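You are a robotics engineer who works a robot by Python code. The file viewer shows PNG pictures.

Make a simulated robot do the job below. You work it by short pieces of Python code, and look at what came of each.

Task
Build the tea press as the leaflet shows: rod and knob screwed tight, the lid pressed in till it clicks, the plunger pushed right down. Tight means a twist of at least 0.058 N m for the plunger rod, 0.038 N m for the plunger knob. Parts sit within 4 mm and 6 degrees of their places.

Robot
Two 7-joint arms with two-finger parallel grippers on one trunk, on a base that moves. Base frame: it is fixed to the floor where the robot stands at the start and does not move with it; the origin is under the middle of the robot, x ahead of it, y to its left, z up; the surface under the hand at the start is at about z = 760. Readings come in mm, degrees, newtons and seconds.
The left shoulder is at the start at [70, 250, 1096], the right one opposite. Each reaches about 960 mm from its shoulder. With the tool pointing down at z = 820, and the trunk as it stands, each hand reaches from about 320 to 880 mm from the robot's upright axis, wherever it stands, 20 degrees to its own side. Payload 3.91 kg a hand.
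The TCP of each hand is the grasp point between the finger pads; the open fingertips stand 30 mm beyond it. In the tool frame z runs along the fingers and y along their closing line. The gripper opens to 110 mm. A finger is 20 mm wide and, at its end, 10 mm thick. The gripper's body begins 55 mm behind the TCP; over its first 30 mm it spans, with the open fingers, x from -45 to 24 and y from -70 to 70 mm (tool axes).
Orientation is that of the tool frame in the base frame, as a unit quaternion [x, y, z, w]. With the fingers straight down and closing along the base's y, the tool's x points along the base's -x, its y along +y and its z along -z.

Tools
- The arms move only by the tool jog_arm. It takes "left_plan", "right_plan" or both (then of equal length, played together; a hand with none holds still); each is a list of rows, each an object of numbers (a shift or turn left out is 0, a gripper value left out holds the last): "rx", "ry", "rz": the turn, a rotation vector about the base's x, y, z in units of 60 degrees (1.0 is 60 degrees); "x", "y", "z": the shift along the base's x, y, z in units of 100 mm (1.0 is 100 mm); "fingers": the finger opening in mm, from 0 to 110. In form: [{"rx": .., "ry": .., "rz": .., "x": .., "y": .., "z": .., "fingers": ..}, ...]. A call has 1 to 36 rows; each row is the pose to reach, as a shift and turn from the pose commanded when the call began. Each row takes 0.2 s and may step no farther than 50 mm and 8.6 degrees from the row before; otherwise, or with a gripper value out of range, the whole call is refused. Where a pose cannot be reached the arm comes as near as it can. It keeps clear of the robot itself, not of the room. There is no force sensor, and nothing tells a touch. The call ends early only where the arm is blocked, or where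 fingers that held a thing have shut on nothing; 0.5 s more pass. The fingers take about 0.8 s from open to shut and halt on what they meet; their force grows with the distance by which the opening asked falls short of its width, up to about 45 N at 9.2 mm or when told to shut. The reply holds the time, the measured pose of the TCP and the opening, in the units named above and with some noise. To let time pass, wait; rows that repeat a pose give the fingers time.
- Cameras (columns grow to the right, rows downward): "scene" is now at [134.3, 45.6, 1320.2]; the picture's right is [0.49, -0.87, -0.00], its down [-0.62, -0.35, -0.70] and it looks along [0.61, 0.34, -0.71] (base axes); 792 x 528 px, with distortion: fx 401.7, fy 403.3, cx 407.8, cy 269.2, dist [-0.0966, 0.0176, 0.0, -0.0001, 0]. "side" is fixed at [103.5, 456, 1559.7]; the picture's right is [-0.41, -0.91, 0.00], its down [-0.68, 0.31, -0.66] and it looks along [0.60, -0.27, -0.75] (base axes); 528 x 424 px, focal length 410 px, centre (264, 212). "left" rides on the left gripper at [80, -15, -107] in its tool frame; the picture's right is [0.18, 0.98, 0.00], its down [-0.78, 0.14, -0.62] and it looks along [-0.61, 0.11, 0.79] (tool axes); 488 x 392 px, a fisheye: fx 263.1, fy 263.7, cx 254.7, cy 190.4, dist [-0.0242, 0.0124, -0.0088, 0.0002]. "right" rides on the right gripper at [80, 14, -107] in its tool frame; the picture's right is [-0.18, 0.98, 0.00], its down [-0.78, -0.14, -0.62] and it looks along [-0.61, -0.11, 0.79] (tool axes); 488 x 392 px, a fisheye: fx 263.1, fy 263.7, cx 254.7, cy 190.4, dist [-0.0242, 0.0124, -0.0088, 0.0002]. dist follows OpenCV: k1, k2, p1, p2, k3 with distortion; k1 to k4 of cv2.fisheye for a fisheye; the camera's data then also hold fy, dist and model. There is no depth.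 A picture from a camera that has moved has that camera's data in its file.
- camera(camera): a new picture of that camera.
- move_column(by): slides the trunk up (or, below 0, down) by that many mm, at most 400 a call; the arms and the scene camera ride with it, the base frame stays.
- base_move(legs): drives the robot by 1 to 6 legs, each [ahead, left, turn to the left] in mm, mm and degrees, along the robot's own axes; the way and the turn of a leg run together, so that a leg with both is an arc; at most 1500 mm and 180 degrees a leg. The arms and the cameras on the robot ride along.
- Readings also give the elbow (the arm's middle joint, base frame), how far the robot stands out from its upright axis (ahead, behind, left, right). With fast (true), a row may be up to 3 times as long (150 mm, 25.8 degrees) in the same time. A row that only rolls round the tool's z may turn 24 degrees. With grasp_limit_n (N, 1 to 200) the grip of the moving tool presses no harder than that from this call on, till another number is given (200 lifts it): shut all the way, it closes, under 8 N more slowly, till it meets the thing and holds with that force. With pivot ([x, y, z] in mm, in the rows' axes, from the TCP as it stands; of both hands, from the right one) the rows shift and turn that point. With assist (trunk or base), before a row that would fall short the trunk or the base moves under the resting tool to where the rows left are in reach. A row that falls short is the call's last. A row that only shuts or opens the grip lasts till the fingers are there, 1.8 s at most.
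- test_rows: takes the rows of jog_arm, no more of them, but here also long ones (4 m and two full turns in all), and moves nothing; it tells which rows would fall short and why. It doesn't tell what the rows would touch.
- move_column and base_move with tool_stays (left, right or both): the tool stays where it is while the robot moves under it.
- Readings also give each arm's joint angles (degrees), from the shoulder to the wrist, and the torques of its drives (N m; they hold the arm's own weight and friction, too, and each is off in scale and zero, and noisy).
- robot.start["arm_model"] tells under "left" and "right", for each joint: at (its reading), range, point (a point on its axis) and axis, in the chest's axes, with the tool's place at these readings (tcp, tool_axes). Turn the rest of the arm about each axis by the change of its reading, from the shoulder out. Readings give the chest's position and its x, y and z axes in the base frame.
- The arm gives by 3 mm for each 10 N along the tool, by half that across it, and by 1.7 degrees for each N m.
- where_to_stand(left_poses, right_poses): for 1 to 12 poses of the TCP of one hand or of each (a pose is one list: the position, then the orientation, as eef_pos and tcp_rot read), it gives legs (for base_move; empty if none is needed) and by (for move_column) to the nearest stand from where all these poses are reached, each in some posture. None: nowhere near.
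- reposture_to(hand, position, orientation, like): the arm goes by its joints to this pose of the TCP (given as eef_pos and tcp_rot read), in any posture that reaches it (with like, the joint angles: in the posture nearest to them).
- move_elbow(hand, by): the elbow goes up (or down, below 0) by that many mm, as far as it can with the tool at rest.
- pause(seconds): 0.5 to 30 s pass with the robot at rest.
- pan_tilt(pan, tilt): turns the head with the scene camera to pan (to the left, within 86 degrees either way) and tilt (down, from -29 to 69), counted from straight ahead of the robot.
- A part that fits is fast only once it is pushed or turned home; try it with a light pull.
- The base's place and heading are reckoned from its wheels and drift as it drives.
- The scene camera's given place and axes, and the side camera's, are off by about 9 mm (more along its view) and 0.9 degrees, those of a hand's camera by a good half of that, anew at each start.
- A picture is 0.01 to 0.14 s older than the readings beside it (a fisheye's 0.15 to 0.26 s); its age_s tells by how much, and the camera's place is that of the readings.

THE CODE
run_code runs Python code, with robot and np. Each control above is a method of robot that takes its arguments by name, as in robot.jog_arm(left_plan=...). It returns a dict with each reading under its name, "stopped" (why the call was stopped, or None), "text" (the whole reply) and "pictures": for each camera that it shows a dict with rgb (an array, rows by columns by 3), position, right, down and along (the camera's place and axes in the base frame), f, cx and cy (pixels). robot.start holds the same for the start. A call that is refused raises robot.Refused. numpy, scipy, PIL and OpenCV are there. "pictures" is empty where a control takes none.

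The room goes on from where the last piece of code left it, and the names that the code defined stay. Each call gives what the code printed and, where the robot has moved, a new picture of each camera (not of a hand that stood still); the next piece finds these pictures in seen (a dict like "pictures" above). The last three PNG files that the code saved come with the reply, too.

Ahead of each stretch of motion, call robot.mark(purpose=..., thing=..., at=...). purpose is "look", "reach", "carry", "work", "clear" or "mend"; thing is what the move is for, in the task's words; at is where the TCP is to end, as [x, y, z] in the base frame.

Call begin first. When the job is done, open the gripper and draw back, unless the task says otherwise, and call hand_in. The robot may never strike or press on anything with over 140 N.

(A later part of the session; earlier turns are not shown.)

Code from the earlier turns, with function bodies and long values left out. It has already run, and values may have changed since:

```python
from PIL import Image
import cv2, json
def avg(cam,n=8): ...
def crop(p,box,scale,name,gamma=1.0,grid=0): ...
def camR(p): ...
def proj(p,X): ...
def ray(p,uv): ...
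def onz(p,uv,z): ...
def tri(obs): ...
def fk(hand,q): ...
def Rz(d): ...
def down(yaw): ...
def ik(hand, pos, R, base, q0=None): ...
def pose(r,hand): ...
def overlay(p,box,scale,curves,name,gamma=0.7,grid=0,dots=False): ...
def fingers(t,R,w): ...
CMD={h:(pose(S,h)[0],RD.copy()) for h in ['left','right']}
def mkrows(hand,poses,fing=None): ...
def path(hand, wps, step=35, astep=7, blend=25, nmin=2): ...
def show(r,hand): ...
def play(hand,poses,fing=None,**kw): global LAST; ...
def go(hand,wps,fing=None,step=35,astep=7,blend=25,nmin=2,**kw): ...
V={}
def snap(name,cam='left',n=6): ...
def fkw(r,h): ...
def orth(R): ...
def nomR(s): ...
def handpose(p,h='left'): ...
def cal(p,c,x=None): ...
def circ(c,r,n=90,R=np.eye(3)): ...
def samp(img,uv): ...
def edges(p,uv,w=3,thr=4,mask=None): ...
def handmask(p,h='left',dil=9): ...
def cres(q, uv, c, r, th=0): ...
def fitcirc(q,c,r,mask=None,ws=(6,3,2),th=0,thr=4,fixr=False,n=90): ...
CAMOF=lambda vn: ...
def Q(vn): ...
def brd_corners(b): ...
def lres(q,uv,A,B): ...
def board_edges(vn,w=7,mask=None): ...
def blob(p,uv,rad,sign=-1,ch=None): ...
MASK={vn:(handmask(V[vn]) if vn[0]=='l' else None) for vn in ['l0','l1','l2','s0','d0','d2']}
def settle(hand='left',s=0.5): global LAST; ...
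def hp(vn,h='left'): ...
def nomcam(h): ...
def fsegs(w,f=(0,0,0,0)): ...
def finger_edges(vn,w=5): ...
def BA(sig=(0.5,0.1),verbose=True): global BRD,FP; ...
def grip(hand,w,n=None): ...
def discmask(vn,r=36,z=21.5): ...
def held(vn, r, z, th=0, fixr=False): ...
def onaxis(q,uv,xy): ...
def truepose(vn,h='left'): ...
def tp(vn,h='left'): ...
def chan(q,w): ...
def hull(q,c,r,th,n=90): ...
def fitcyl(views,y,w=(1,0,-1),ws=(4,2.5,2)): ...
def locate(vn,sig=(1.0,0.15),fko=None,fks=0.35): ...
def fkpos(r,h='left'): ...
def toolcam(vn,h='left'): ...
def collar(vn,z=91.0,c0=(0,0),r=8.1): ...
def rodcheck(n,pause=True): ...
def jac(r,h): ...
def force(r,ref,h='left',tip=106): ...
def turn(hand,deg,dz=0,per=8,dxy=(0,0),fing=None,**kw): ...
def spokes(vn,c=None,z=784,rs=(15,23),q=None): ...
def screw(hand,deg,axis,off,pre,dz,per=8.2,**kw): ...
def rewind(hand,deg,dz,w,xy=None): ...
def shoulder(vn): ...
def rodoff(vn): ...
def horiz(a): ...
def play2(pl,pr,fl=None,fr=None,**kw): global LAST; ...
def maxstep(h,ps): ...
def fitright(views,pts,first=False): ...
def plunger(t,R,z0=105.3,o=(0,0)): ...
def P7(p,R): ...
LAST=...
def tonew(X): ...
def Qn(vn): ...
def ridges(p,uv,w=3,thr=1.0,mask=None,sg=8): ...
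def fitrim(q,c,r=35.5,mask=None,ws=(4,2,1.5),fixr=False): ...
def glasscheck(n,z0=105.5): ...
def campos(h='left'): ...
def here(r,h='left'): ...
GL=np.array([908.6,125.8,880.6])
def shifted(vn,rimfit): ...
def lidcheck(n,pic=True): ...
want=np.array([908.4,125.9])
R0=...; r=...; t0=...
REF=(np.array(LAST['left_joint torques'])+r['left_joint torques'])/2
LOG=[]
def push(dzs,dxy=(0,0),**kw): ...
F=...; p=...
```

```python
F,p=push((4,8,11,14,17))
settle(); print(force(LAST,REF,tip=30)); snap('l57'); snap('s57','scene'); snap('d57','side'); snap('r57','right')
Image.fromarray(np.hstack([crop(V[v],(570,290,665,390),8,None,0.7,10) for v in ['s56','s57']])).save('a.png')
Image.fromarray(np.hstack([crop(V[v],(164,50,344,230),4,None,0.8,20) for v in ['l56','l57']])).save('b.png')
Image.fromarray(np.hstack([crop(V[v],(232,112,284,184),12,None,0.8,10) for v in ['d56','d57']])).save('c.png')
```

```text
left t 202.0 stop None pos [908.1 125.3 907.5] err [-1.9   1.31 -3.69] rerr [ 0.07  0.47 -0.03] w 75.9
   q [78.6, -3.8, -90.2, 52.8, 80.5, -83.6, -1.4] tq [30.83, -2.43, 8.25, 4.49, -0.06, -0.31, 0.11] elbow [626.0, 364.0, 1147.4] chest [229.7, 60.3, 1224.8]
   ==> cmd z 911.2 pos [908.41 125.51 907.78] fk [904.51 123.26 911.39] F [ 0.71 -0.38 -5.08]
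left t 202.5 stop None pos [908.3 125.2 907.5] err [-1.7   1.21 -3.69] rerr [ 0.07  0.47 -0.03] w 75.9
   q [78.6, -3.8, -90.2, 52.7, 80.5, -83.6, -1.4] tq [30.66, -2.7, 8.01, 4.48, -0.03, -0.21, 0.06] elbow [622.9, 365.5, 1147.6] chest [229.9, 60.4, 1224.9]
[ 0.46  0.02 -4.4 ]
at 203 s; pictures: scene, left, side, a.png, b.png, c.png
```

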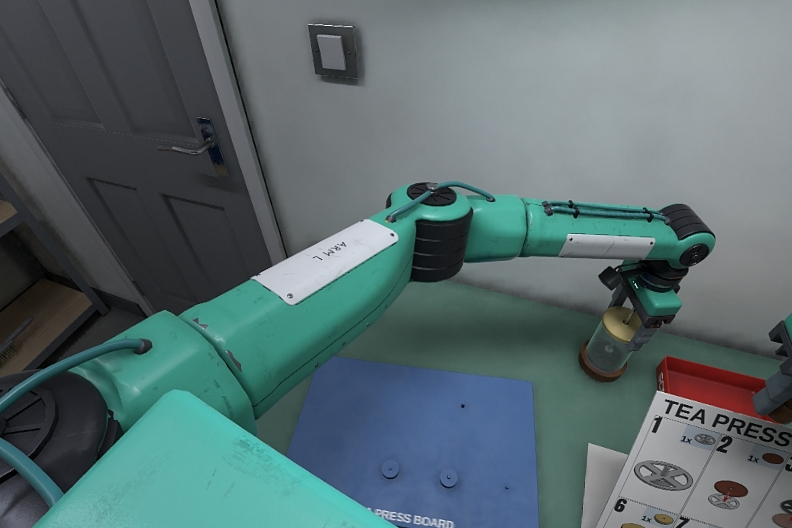

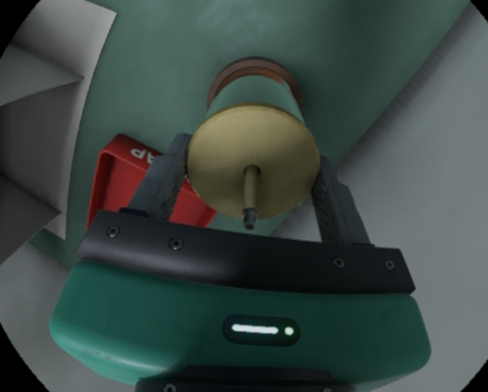

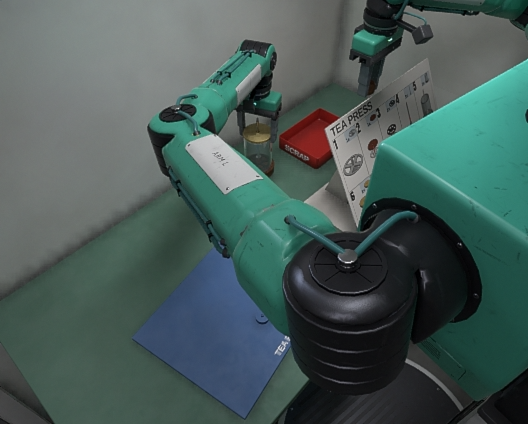

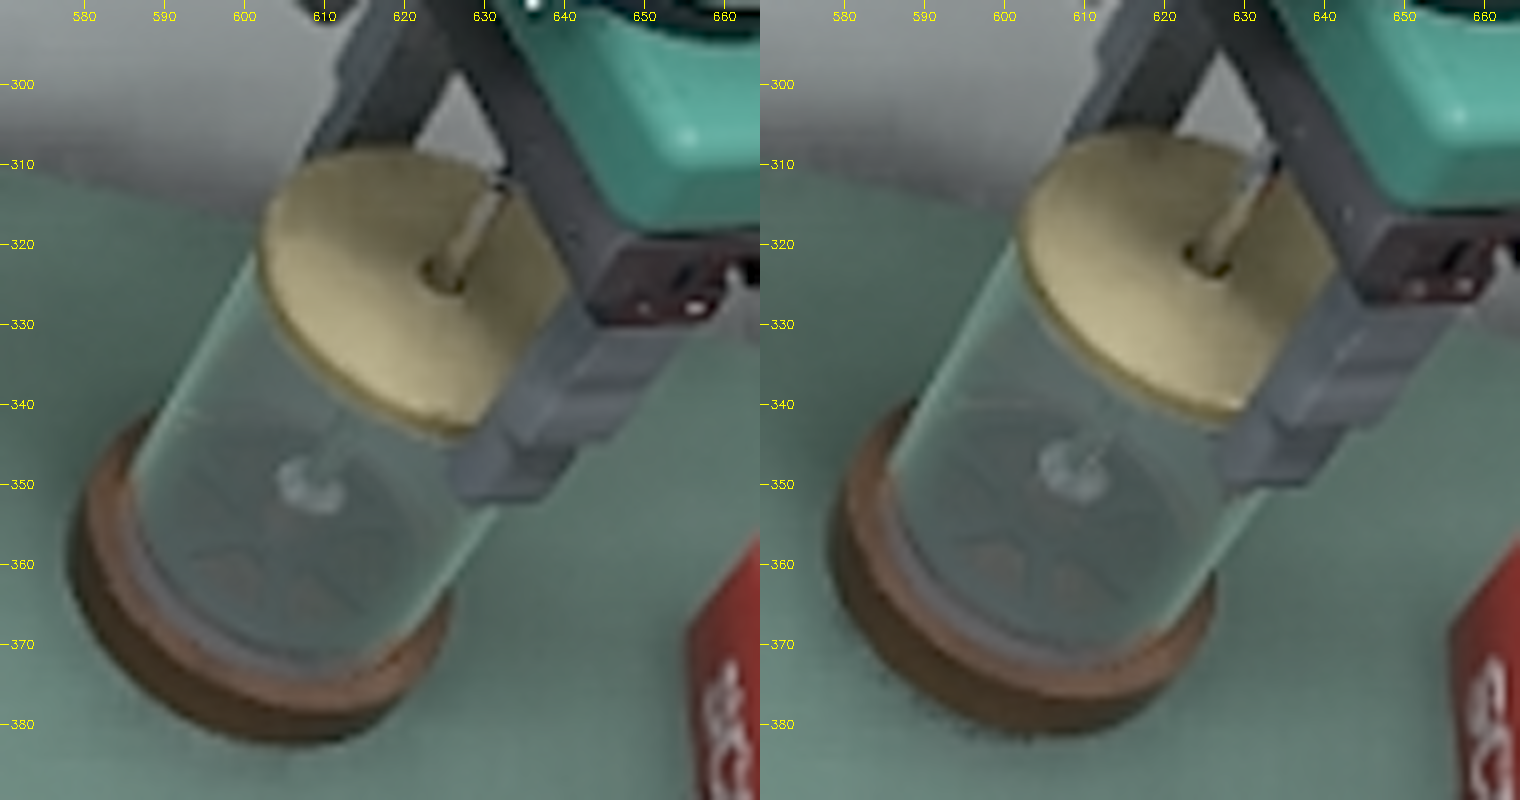

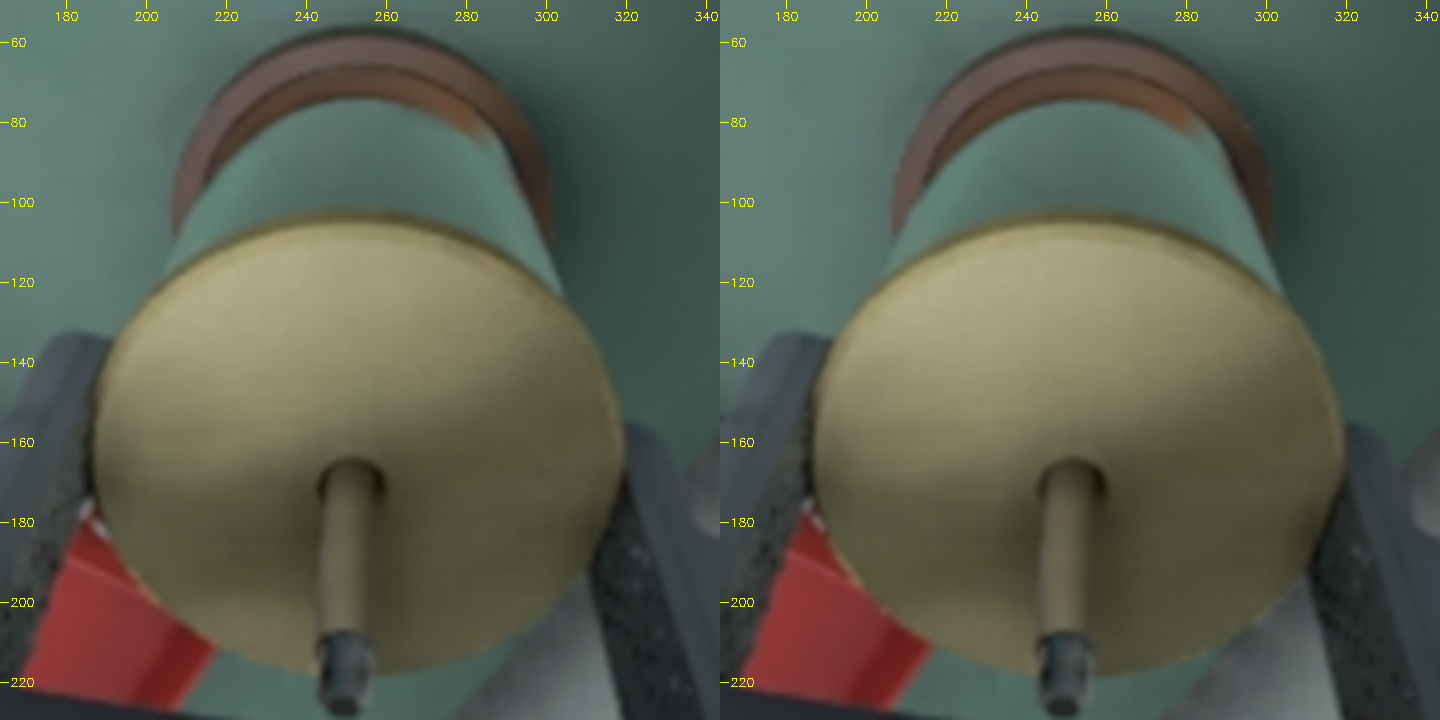

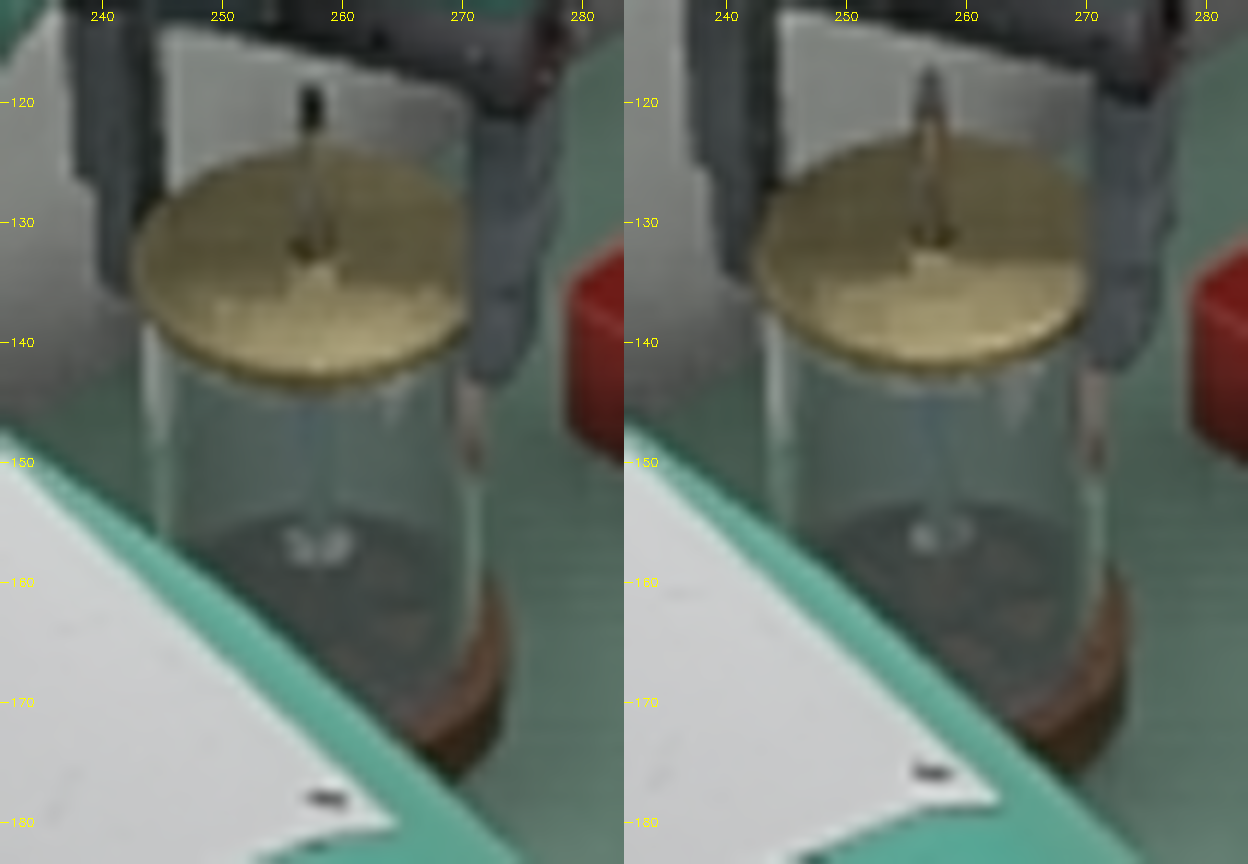

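```python
F,p=push((-2,-4,-5.5,-6.8))
robot.mark(purpose='reach',thing='plunger rod',at=[908.6,125.6,934])
t0,R0=CMD['left']
r=play('left',[(t0,R0)]*2+[(t0+[0,0,dz],R0) for dz in (8,20,28,30)],[88,88,88,88,88,30])
r=play('left',[CMD['left']]*3,[22,13,0],grasp_limit_n=25); F0=force(r,REF,tip=30); print(F0,here(r))
snap('l58'); snap('s58','scene')
robot.mark(purpose='work',thing='plunger, pushed right down',at=[908.6,125.6,930])
F,p=push((-2,-4),fing=0,grasp_limit_n=36); z0=p[2]; ims=[crop(V['l58'],(215,125,295,205),5,None,0.7,10)]
for i in range(4):
    F,p=push((-1.3,-2.6)); snap('l59_%d'%i); ims.append(crop(V['l59_%d'%i],(215,125,295,205),5,None,0.7,10))
    if z0-p[2]>3 or F[2]>28: break
Image.fromarray(np.hstack(ims)).save('a.png')
```

```text
left t 203.6 stop None pos [907.9 125.1 903.7] err [-2.1   1.11 -0.69] rerr [ 0.09  0.21 -0.03] w 75.9
   q [78.2, -3.9, -90.3, 52.5, 80.2, -83.2, -1.5] tq [29.31, -2.43, 7.33, 4.35, -0.17, -0.24, 0.04] elbow [625.1, 362.0, 1144.4] chest [229.8, 60.4, 1224.9]
   ==> cmd z 904.4 pos [908.86 125.46 903.45] fk [904.87 123.31 906.5 ] F [ 0.21 -0.39 -2.19]
left t 205.4 stop None pos [906.9 126.  934.3] err [-3.1   2.01 -0.09] rerr [ 0.24  0.27 -0.18] w 29.9
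   q [80.2, -3.4, -88.8, 54.0, 80.8, -85.8, -0.8] tq [27.38, -2.86, 7.03, 3.62, -0.05, -0.25, 0.08] elbow [627.8, 370.6, 1156.3] chest [229.4, 60.3, 1224.9]
left t 207.5 stop None pos [909.  125.6 934.4] err [-1.    1.61  0.01] rerr [ 0.34  0.23 -0.18] w 5.9
   q [80.2, -3.5, -88.6, 53.9, 80.9, -86.0, -0.9] tq [27.34, -2.18, 7.26, 3.57, -0.12, -0.02, 0.03] elbow [624.7, 367.4, 1159.3] chest [229.2, 60.3, 1224.9]
[-0.52  0.24  0.49] [909.01 125.91 935.07]
left t 208.3 stop None pos [907.7 124.9 933.4] err [-2.3   0.91  3.01] rerr [ 0.34  0.23 -0.03] w 6.2
   q [80.1, -3.6, -88.7, 53.8, 80.6, -85.9, -0.9] tq [21.48, -2.3, 3.64, 3.21, -0.03, -0.01, 0.09] elbow [623.9, 366.7, 1158.1] chest [227.6, 60.8, 1224.3]
   ==> cmd z 930.4 pos [907.79 124.85 934.16] fk [903.81 123.21 936.37] F [-0.24  0.55 10.98]
left t 208.9 stop None pos [907.6 124.9 933.3] err [-2.4   0.91  5.51] rerr [ 0.21 -0.09 -0.28] w 6.2
   q [80.0, -3.6, -88.7, 53.9, 80.5, -85.8, -0.8] tq [18.0, -1.72, 2.9, 3.27, 0.14, 0.03, 0.04] elbow [626.8, 367.2, 1158.5] chest [227.4, 60.9, 1224.2]
   ==> cmd z 927.8 pos [907.64 124.89 934.09] fk [903.25 122.59 935.44] F [ 0.09  1.05 15.44]
left t 209.6 stop None pos [908.8 124.7 931.4] err [-1.2   0.71  6.21] rerr [ 0.04  0.11 -0.18] w 6.3
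   q [79.9, -3.8, -88.6, 53.2, 80.5, -85.6, -1.3] tq [17.78, -2.03, 3.07, 3.09, -0.14, -0.09, 0.1] elbow [625.3, 366.8, 1155.9] chest [228.0, 61.5, 1224.5]
   ==> cmd z 925.2 pos [908.21 124.76 931.54] fk [906.19 123.65 934.98] F [-0.21  0.27 15.25]
left t 210.3 stop None pos [907.9 124.5 931.3] err [-2.1   0.51  8.71] rerr [ 0.15  0.06 -0.03] w 6.2
   q [79.8, -3.8, -88.6, 53.3, 80.4, -85.6, -1.1] tq [16.32, -1.04, 2.02, 3.63, -0.04, 0.05, 0.03] elbow [624.5, 366.8, 1156.5] chest [227.8, 61.5, 1224.6]
   ==> cmd z 922.6 pos [908.37 124.71 931.72] fk [905.4  123.26 934.26] F [-0.43  0.69 18.32]
left t 210.8 stop None pos [907.9 124.4 931.2] err [-2.1   0.41 11.21] rerr [ 0.32 -0.13 -0.18] w 6.2
   q [79.7, -3.9, -88.6, 53.2, 80.3, -85.6, -1.2] tq [13.34, -2.36, 1.06, 3.06, 0.1, 0.06, 0.02] elbow [624.5, 366.8, 1156.5] chest [227.5, 61.6, 1224.6]
   ==> cmd z 920.0 pos [908.38 124.61 931.68] fk [905.   122.82 933.35] F [ 0.02  1.42 22.48]
at 211 s; pictures: scene, left, side, a.png
```

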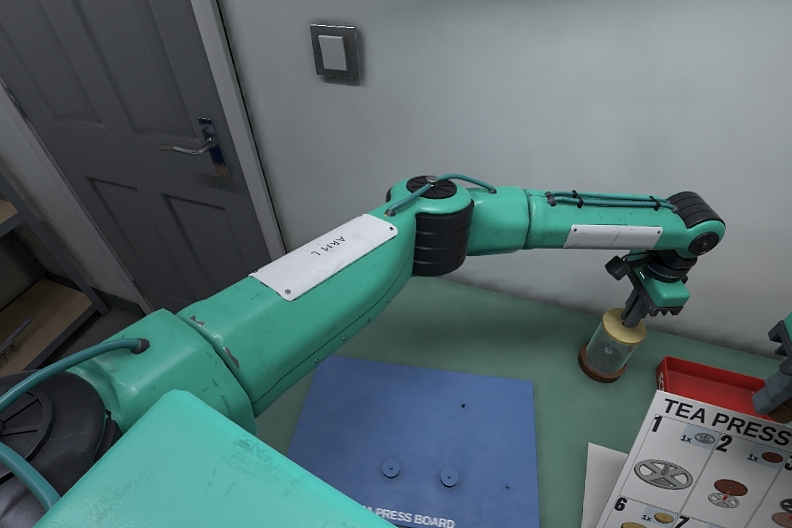

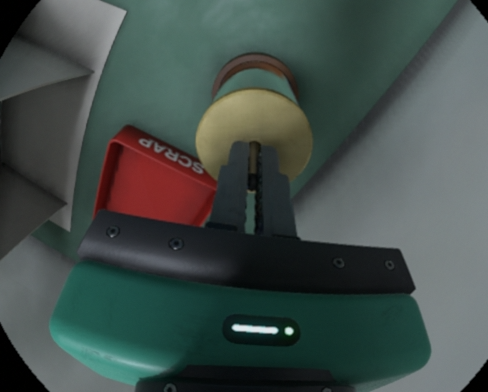

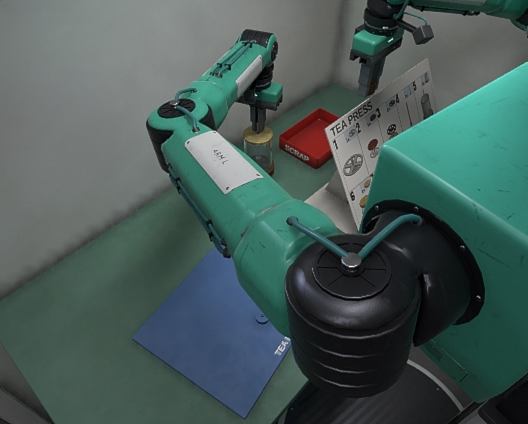

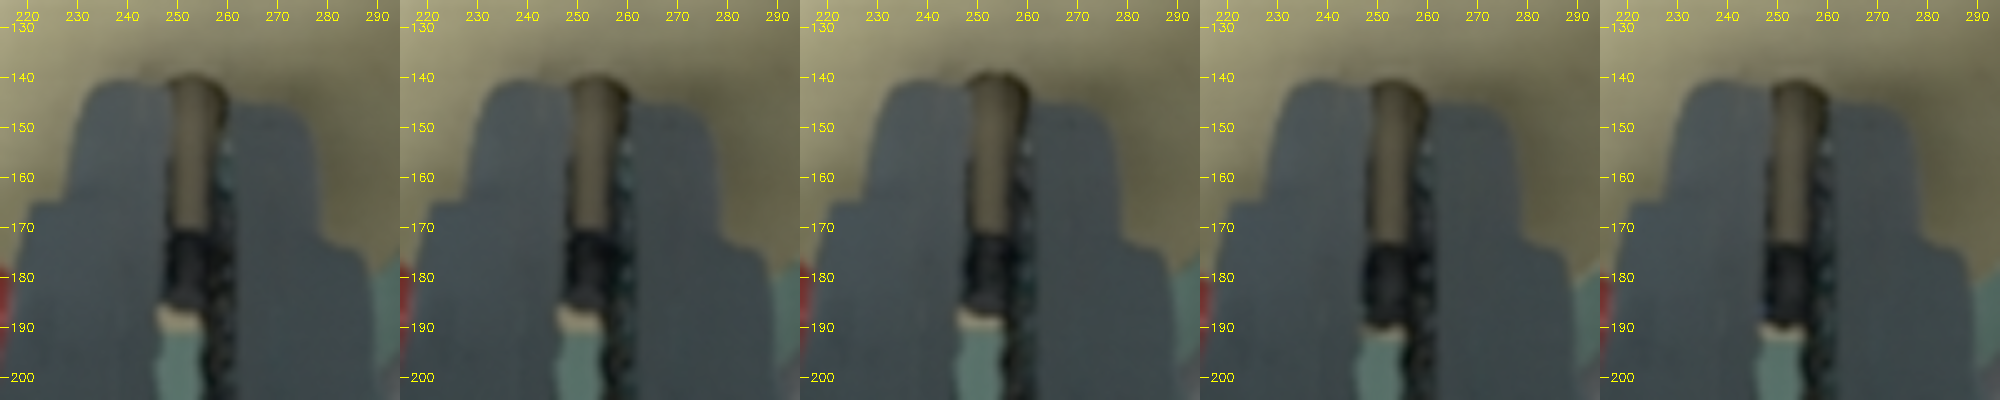

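```python
def spk(n):
    s='s%s'%n; snap(s,'scene',10); q=Q(s)
    # centre the view on the lid's hole, then read the spoke angle through the glass
    return spokes(s,[907.8,126.6],788.5,(15,24),q)
print([spokes(s,[907.8,126.6],788.5,(15,24),Q(s)) for s in ['s50','s53','s55','s56','s58']],spk('60'))
robot.mark(purpose='mend',thing='plunger rod, tighten further',at=[908.4,124.7,931])
r=play('left',[CMD['left']],0,grasp_limit_n=200); settle('left',2.0); print(force(LAST,REF,tip=30),here(LAST))
t0,R0=CMD['left']
r=play('left',[(t0,Rz(-5*k)@R0) for k in range(1,9)]); print(force(r,REF,tip=30),here(r)); print(spk('61'))
snap('l61')
Image.fromarray(np.hstack([crop(V[v],(575,320,640,385),10,None,0.7,10) for v in ['s60','s61']]+[crop(V['l61'],(222,130,287,195),10,None,0.7,10)])).save('a.png')
```

```text
[(np.float64(17.6), np.float64(0.025)), (np.float64(17.4), np.float64(0.021)), (np.float64(16.5), np.float64(0.008)), (np.float64(16.3), np.float64(0.008)), (np.float64(16.8), np.float64(0.009))] (np.float64(14.9), np.float64(0.01))
left t 211.3 stop None pos [907.8 124.3 931.2] err [-2.2   0.31 11.21] rerr [ 0.21 -0.09 -0.13] w 5.6
   q [79.7, -3.8, -88.6, 53.3, 80.2, -85.5, -1.1] tq [13.62, -1.61, 0.71, 3.85, 0.23, 0.17, 0.05] elbow [624.5, 366.8, 1156.5] chest [227.2, 61.2, 1225.0]
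left t 213.3 stop None pos [907.8 124.3 931.2] err [-2.2   0.31 11.21] rerr [ 0.21 -0.09 -0.13] w 5.6
   q [79.7, -3.8, -88.6, 53.3, 80.2, -85.5, -1.1] tq [14.12, -1.86, 0.76, 3.1, 0.18, 0.19, 0.1] elbow [624.5, 366.8, 1156.5] chest [227.2, 61.2, 1225.0]
[-0.36  1.73 22.42] [907.55 124.5  931.12]
left t 215.3 stop None pos [908.1 124.3 931.1] err [-1.9   0.31 11.11] rerr [ 0.01 -0.16  0.35] w 5.5
   q [80.3, -3.8, -89.8, 53.2, 81.6, -84.7, -40.7] tq [13.65, -1.65, 0.29, 2.74, -0.38, -0.06, -0.08] elbow [626.4, 369.8, 1159.9] chest [226.9, 61.1, 1225.3]
[-1.04 -0.2  23.14] [908.49 124.24 931.25]
(np.float64(48.5), np.float64(0.007))
at 215 s; pictures: scene, left, side, a.png
```

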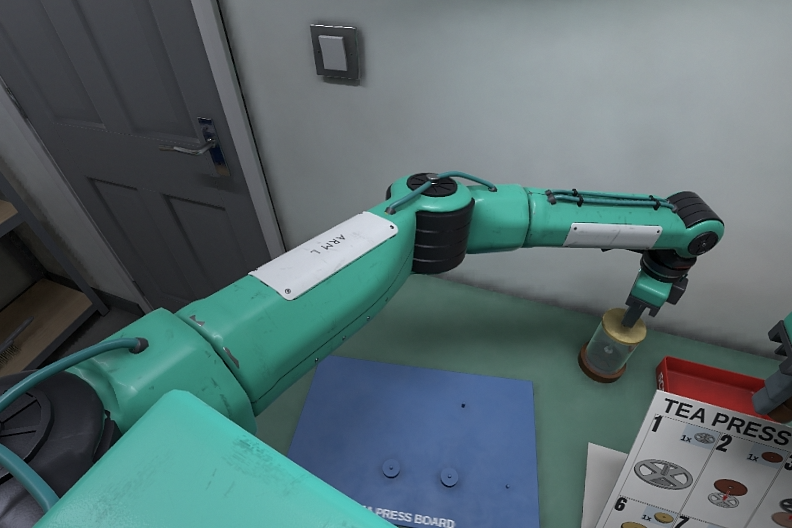

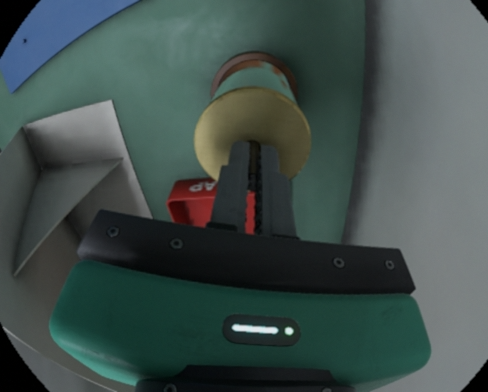

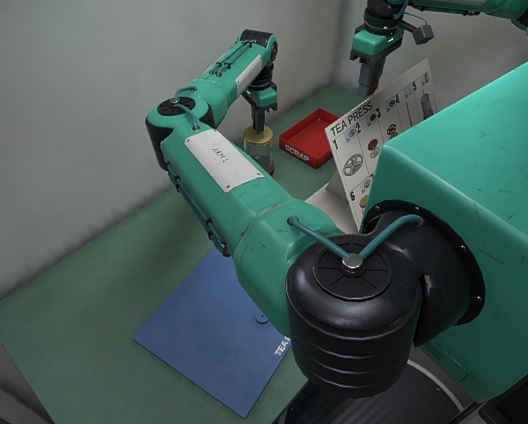

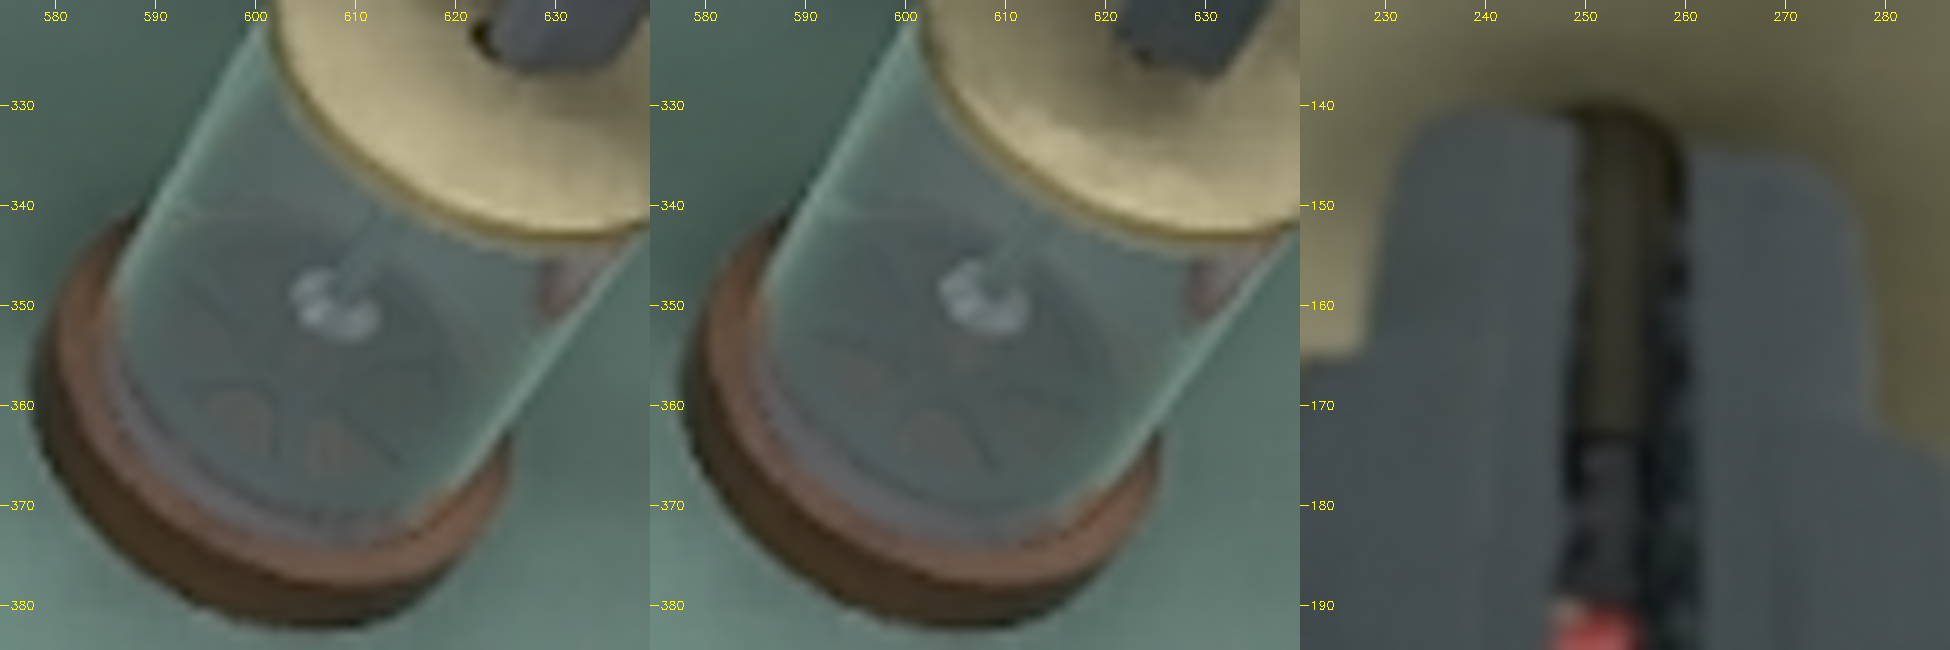

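```python
tq=[]
for i in range(2): settle('left'); tq.append(LAST['left_joint torques'][6])
print('J7 at rest',tq,spk('62'))
t0,R0=CMD['left']; t1=t0+[0,0,-4.5]
r=play('left',[(t0+[0,0,-2.2],R0),(t1,R0)]+[(t1,Rz(-5*k)@R0) for k in range(1,6)]); print(force(r,REF,tip=30),here(r))
settle('left'); print(force(LAST,REF,tip=30),here(LAST),spk('63')); snap('l63')
Image.fromarray(np.hstack([crop(V[v],(575,320,640,385),10,None,0.7,10) for v in ['s62','s63']]+[crop(V['l63'],(222,130,287,195),10,None,0.7,10)])).save('a.png')
```

```text
left t 215.8 stop None pos [908.1 124.2 931.1] err [-1.9   0.21 11.11] rerr [ 0.01 -0.16  0.27] w 5.5
   q [80.3, -3.8, -89.8, 53.1, 81.6, -84.7, -40.9] tq [14.08, -1.51, 0.36, 2.13, -0.31, -0.11, 0.01] elbow [627.2, 369.2, 1156.3] chest [226.9, 61.0, 1225.3]
left t 216.3 stop None pos [908.1 124.2 931.1] err [-1.9   0.21 11.11] rerr [-0.15 -0.17  0.19] w 5.5
   q [80.3, -3.8, -89.8, 53.1, 81.6, -84.7, -40.9] tq [14.17, -1.69, 0.72, 2.54, -0.31, 0.07, 0.1] elbow [627.2, 369.2, 1156.3] chest [226.9, 61.0, 1225.3]
J7 at rest [0.01, 0.1] (np.float64(48.7), np.float64(0.007))
left t 218.0 stop None pos [906.4 124.9 930.6] err [-3.6   0.91 15.11] rerr [-0.03 -0.16 -0.11] w 5.6
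   q [80.7, -3.9, -91.0, 52.9, 82.6, -83.9, -66.1] tq [8.55, -1.45, -2.26, 1.8, -0.23, 0.42, -0.01] elbow [629.5, 364.1, 1164.3] chest [225.9, 61.3, 1226.6]
[-2.57  1.3  32.71] [907.38 125.27 930.83]
left t 218.5 stop None pos [906.5 124.8 930.6] err [-3.5   0.81 15.11] rerr [-0.03 -0.16 -0.2 ] w 5.5
   q [80.7, -3.9, -91.0, 52.9, 82.6, -83.9, -66.2] tq [8.47, -0.8, -1.75, 2.08, -0.37, 0.66, 0.1] elbow [629.5, 364.1, 1164.3] chest [226.0, 61.4, 1226.6]
[-3.76  1.55 32.68] [907.47 125.24 930.82] (np.float64(41.0), np.float64(0.007))
at 218 s; pictures: scene, left, side, a.png
```

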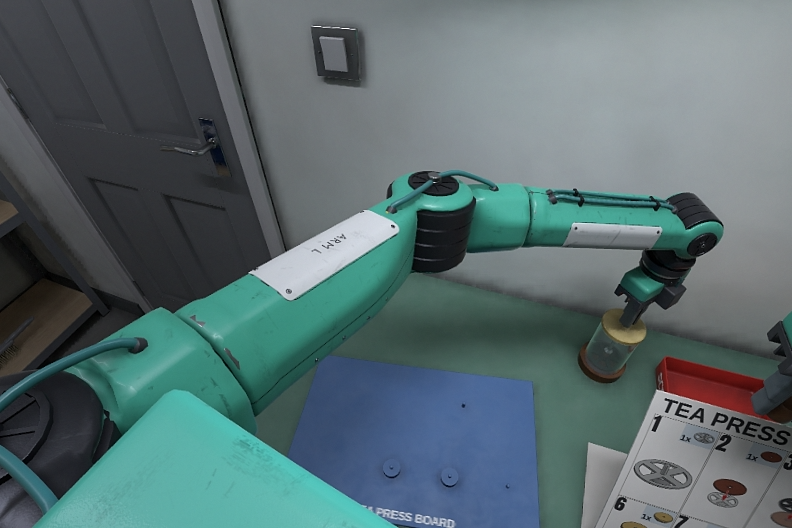

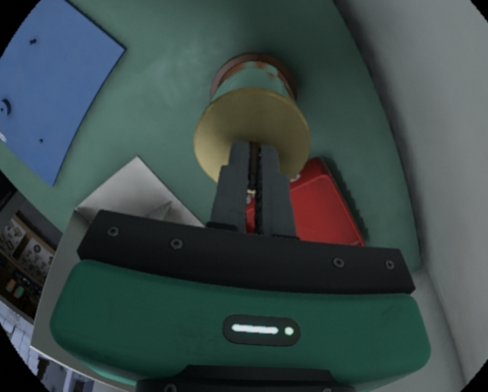

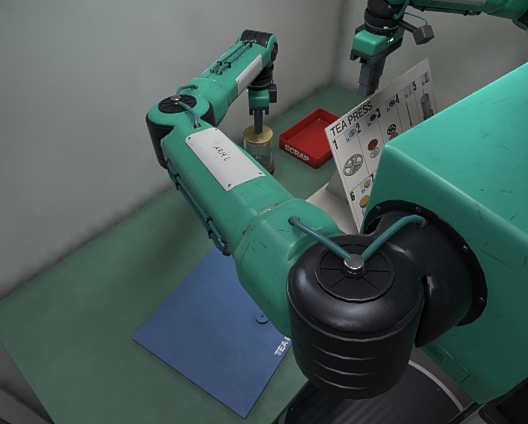

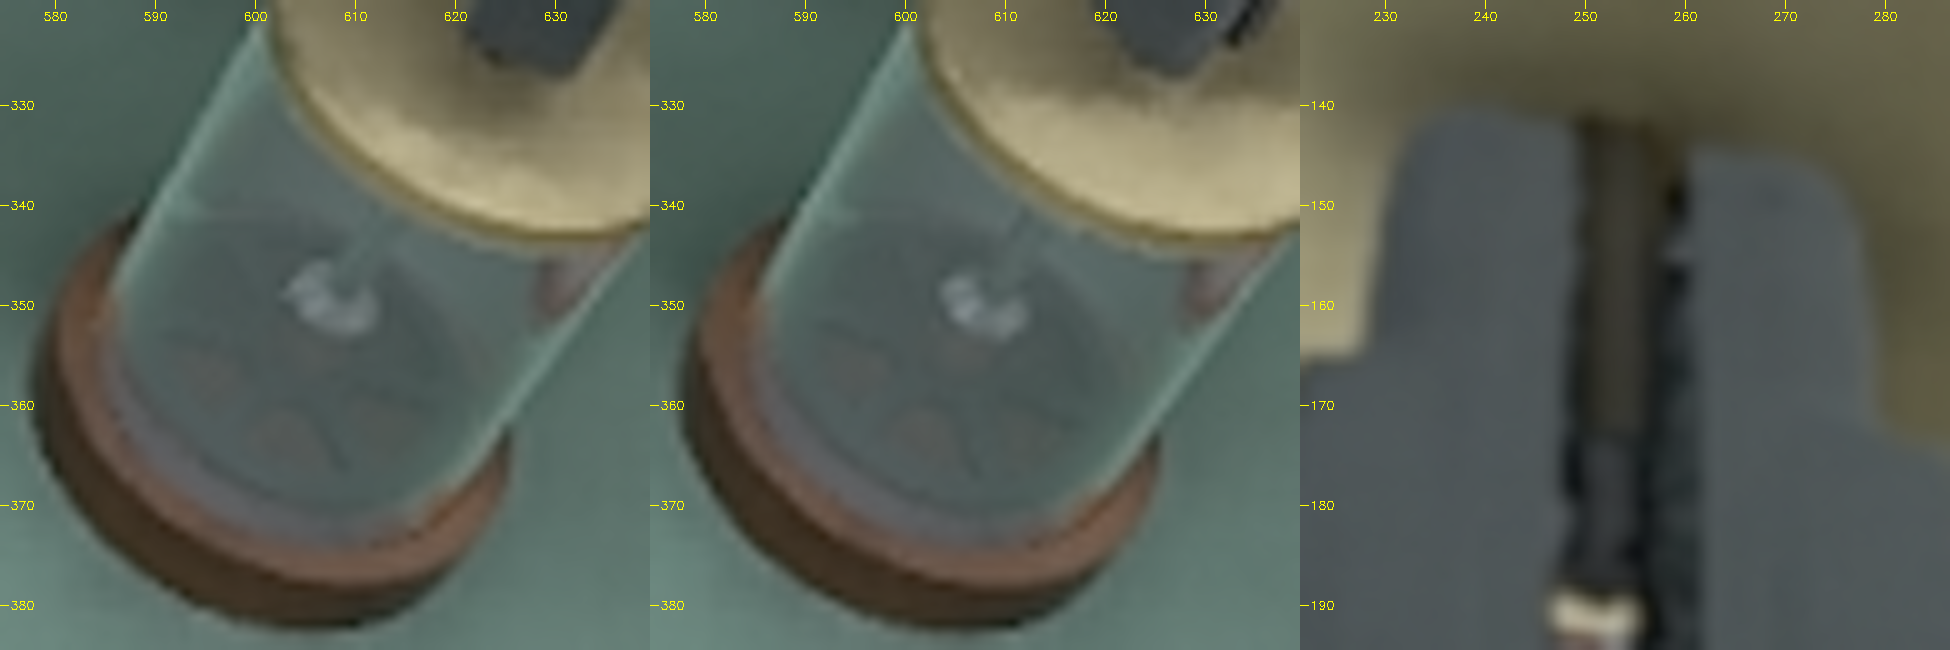

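```python
robot.mark(purpose='clear',thing='plunger rod',at=[640,430,1000])
t0,R0=CMD['left']
r=play('left',[(t0+[0,0,dz],R0) for dz in (5,10,14,15,15)],[0,0,0,34,34])
if r['left_gripper_width']>28:
    t0,R0=CMD['left']
    ps=path('left',[(t0+[0,0,60],R0),((640,430,1005),down(-50))],step=38,blend=22)
    r=play('left',ps,[34]*3+[110]*(len(ps)-3))
    snap('s64','scene'); snap('d64','side'); snap('r64','right'); print(spk('64b'))
    a=crop(V['s45'],(295,10,375,95),8,None,0.7,10); b=crop(V['r37'],(335,0,415,85),8,None,0.7,10)
    Image.fromarray(np.hstack([a,b])).save('a.png')
    a=crop(V['s37'],(470,95,540,155),10,None,0.6,10); b=crop(V['s64'],(590,295,660,355),10,None,0.7,10); c=crop(V['d64'],(240,110,275,140),20,None,0.7,10)
    Image.fromarray(np.hstack([a,b,c])).save('b.png')
```

```text
left t 219.7 stop None pos [907.1 125.7 931.6] err [-2.9   1.71  1.11] rerr [-0.09 -0.07 -0.11] w 33.6
   q [80.7, -3.2, -90.8, 54.3, 82.4, -84.2, -65.5] tq [28.15, -1.43, 6.91, 4.26, -0.12, -0.18, 0.11] elbow [623.9, 370.7, 1164.0] chest [228.7, 61.9, 1226.8]
left t 224.3 stop None pos [ 639.9  430.7 1002.3] err [-0.1  0.7 -2.7] rerr [-0.16  0.2   0.1 ] w 109.6
   q [83.0, 58.5, -86.9, 120.4, 85.5, -89.3, -1.5] tq [16.41, 0.61, 7.47, 3.01, -0.08, -0.26, 0.11] elbow [374.4, 692.8, 1199.8] chest [227.0, 64.1, 1226.0]
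(np.float64(41.0), np.float64(0.01))
at 224 s; pictures: scene, left, side, a.png
```

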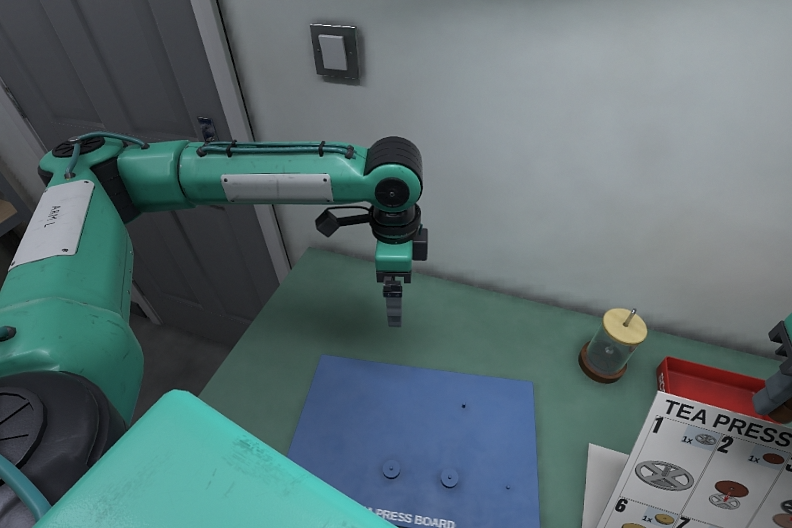

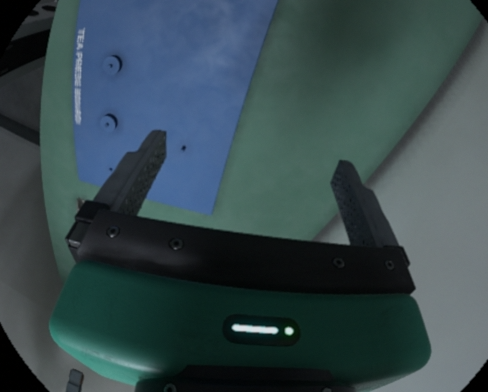

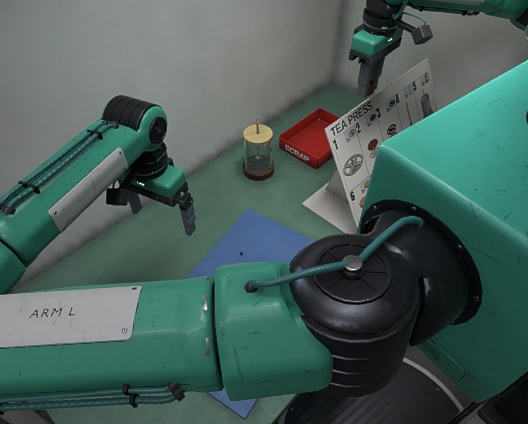

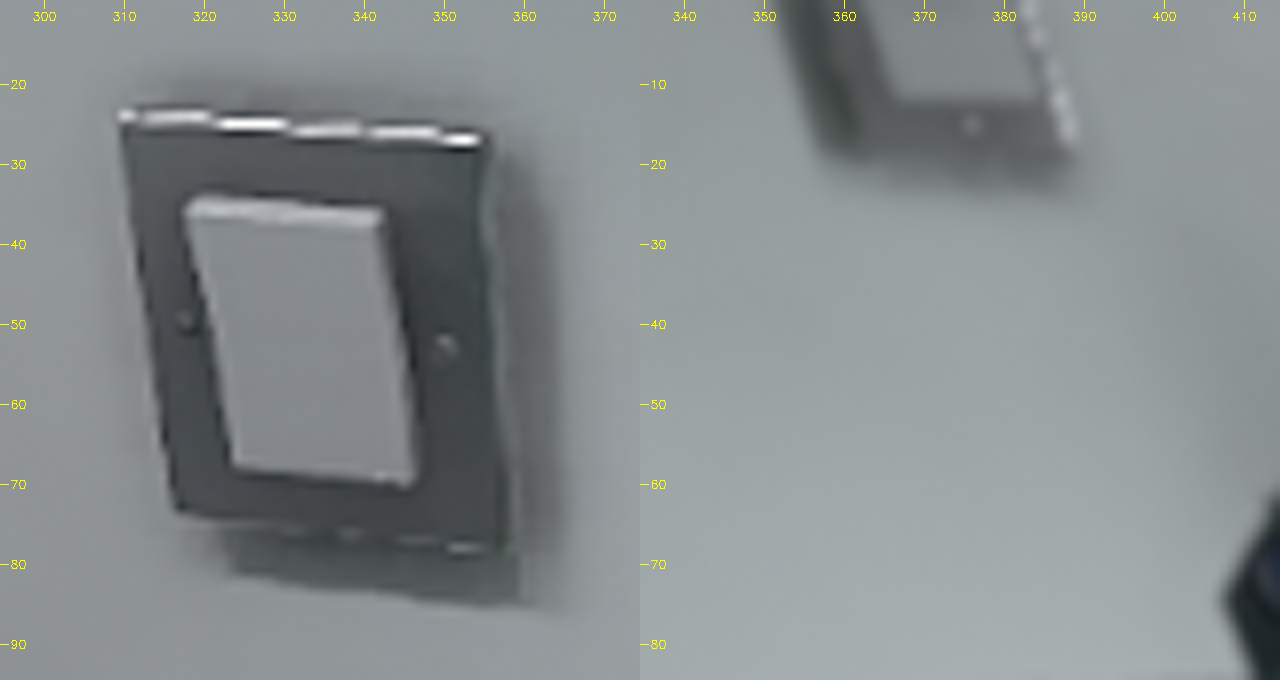

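```python
X,res=tri([(Qn('s45'),np.array((350.2,52.7))),(Qn('r37'),np.array((376,15)))]); print('switch screw',X,res)
# table's far edge, from colour edges in the scene picture
q=chan(Q('s64'),(-1,2,-1)); pts=np.array([[0.917*1003-0.4*v,0.4*1003+0.917*v,760] for v in np.linspace(-130,330,30)])
e=edges(q,proj(q,pts),8,1); W=onz(q,e,760); c=W[:,:2].mean(0); dv=np.linalg.svd(W[:,:2]-c)[2][0]; nn=np.array([dv[1],-dv[0]]); nn*=np.sign(nn[0])
print('normal',nn*100,'edge u',c@nn,'switch u',X[:2]@nn,'glass u',GL[:2]@nn)
t,R=truepose('l37'); rad=R@np.array([0.984,-0.178,0]); rad[2]=0
cs=[np.array([t+rad*rr+[0,0,z] for z in (80,110,150)]) for rr in (81,100,110,120)]
a=overlay(Q('s37'),(465,95,540,155),10,cs,None,0.6,10)
b=crop(V['s64'],(600,295,660,355),10,None,0.7,10); c=crop(V['d64'],(243,110,273,140),20,None,0.7,10)
Image.fromarray(a).save('a.png'); Image.fromarray(np.hstack([b,c])).save('b.png')
```

```text
switch screw [ 811.3   693.24 1241.4 ] [array([-1.4,  0.1]), array([0.1, 0.8])]
normal [90.9  41.68] edge u 1007.8814437645358 switch u 1026.4271299770191 glass u 878.3374810606371
at 224 s; pictures: a.png, b.png
```

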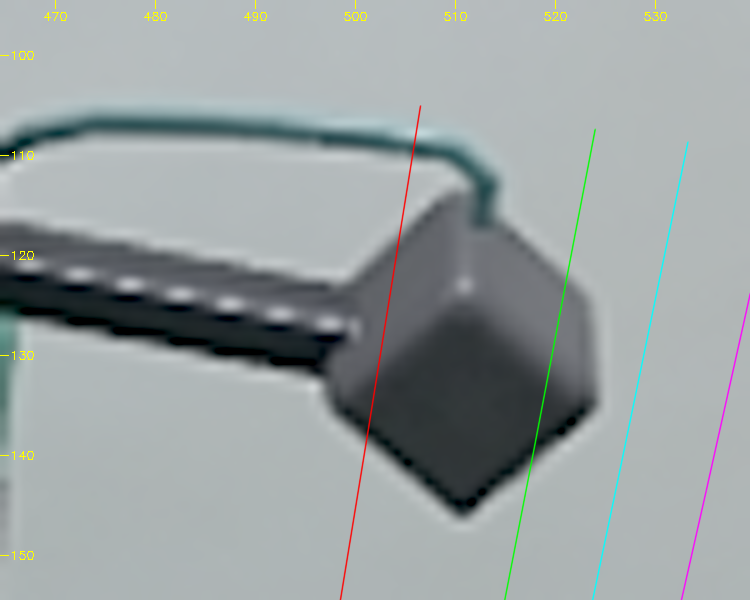

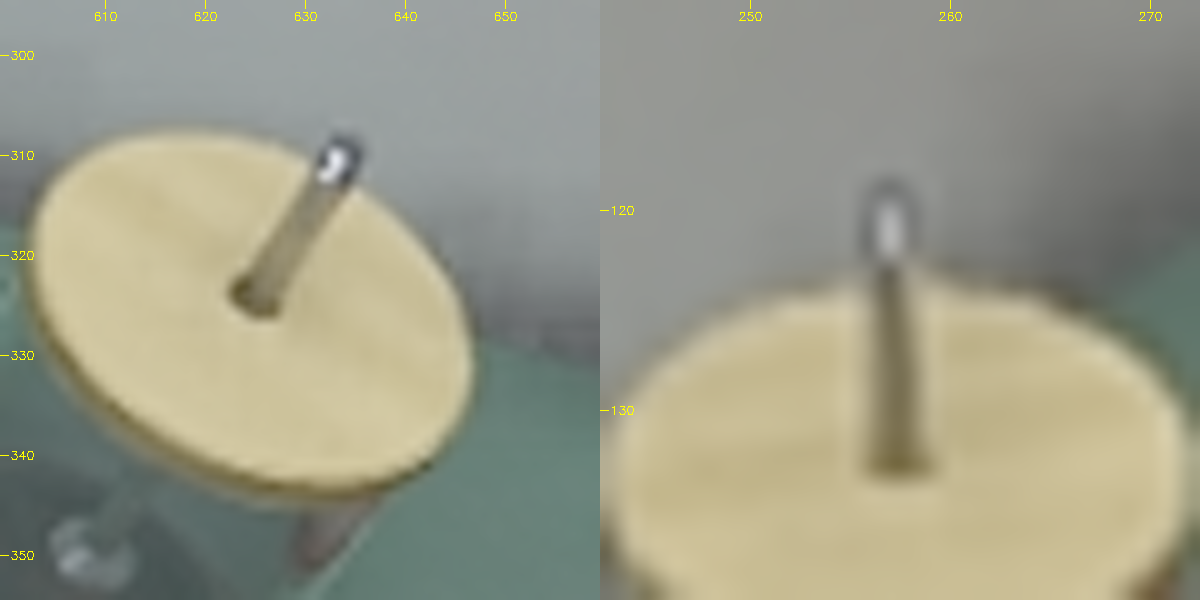

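```python
t0,R0=CMD['right']
q,e,el=ik('right',(908.7,126,960),down(46),(222,62,13.4,1226),LAST['right_joint angles']); print(q,e,el)
KY=46
ps=path('right',[((850,75,1095),down(40)),((908.7,127,1035),down(KY)),((908.7,127,995),down(KY))],step=26,blend=25)
tx=robot.test_rows(right_plan=mkrows('right',ps))['text']; print(len(ps),tx)
def knobcheck(n,pause=True):
    if pause: settle('right')
    v='r%s'%n; snap(v,'right'); snap('s%s'%n,'scene'); snap('d%s'%n,'side'); t,R=hp(v,'right')
    m=handmask(V[v],'right',7); cv2.circle(m,(243,165),29,1,-1); MASK[v]=m
    c,rr,e,er=fitcirc(Q(v),[908.6,125.8,888.5],38.8,m,ws=(6,3,2),th=5); K=t+R@[0,0,35.4]; print('lid',c,rr,er,len(e),'knob bottom',K,'need',(c-K)[:2])
    a=overlay(Q(v),(175,60,315,200),5,[e,[[c[0],c[1],931.5]]],None,0.8,10,dots=True); b=crop(V['s%s'%n],(600,270,670,340),10,None,0.7,10); cc=crop(V['d%s'%n],(245,100,270,135),20,None,0.7,10)
    Image.fromarray(np.hstack([a,b,cc])).save('a.png'); return c,K
if tx.startswith('every row'):
    robot.mark(purpose='carry',thing='plunger knob',at=[908.7,126,962])
    r=play('right',ps); knobcheck(65)
```

```text
[  79.24   21.57  -84.34   74.8   -99.93   89.17 -159.77] 0.0019224870094073007 [ 741.6  -204.58 1158.87]
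16 every row is in reach
right t 227.9 stop None pos [909.2 127.4 994.9] err [ 0.5  0.4 -0.1] rerr [ 0.04 -0.11  0.16] w 27.4
   q [81.4, 22.2, -81.8, 77.3, -99.2, 92.8, -158.6] tq [30.05, -0.88, 11.51, 1.3, 0.03, 0.03, -0.12] elbow [743.2, -211.8, 1171.3] chest [228.2, 63.2, 1226.4]
right t 228.4 stop None pos [909.2 127.5 995.3] err [0.5 0.5 0.3] rerr [ 0.04 -0.11  0.16] w 27.4
   q [81.4, 22.2, -81.8, 77.2, -99.1, 92.8, -158.6] tq [29.59, -0.8, 11.4, 1.11, 0.05, 0.06, -0.15] elbow [743.2, -211.8, 1171.3] chest [228.1, 63.3, 1226.4]
  camTCP [909.13 126.66 997.13] -cmd [ 0.43 -0.34  2.13] [-0.   -0.11  0.12]
lid [909.31 125.89 888.5 ] 38.992707298026296 0.35681561215253876 66 knob bottom [909.2  126.66 961.73] need [ 0.11 -0.77]
at 228 s; pictures: scene, right, side, a.png
```

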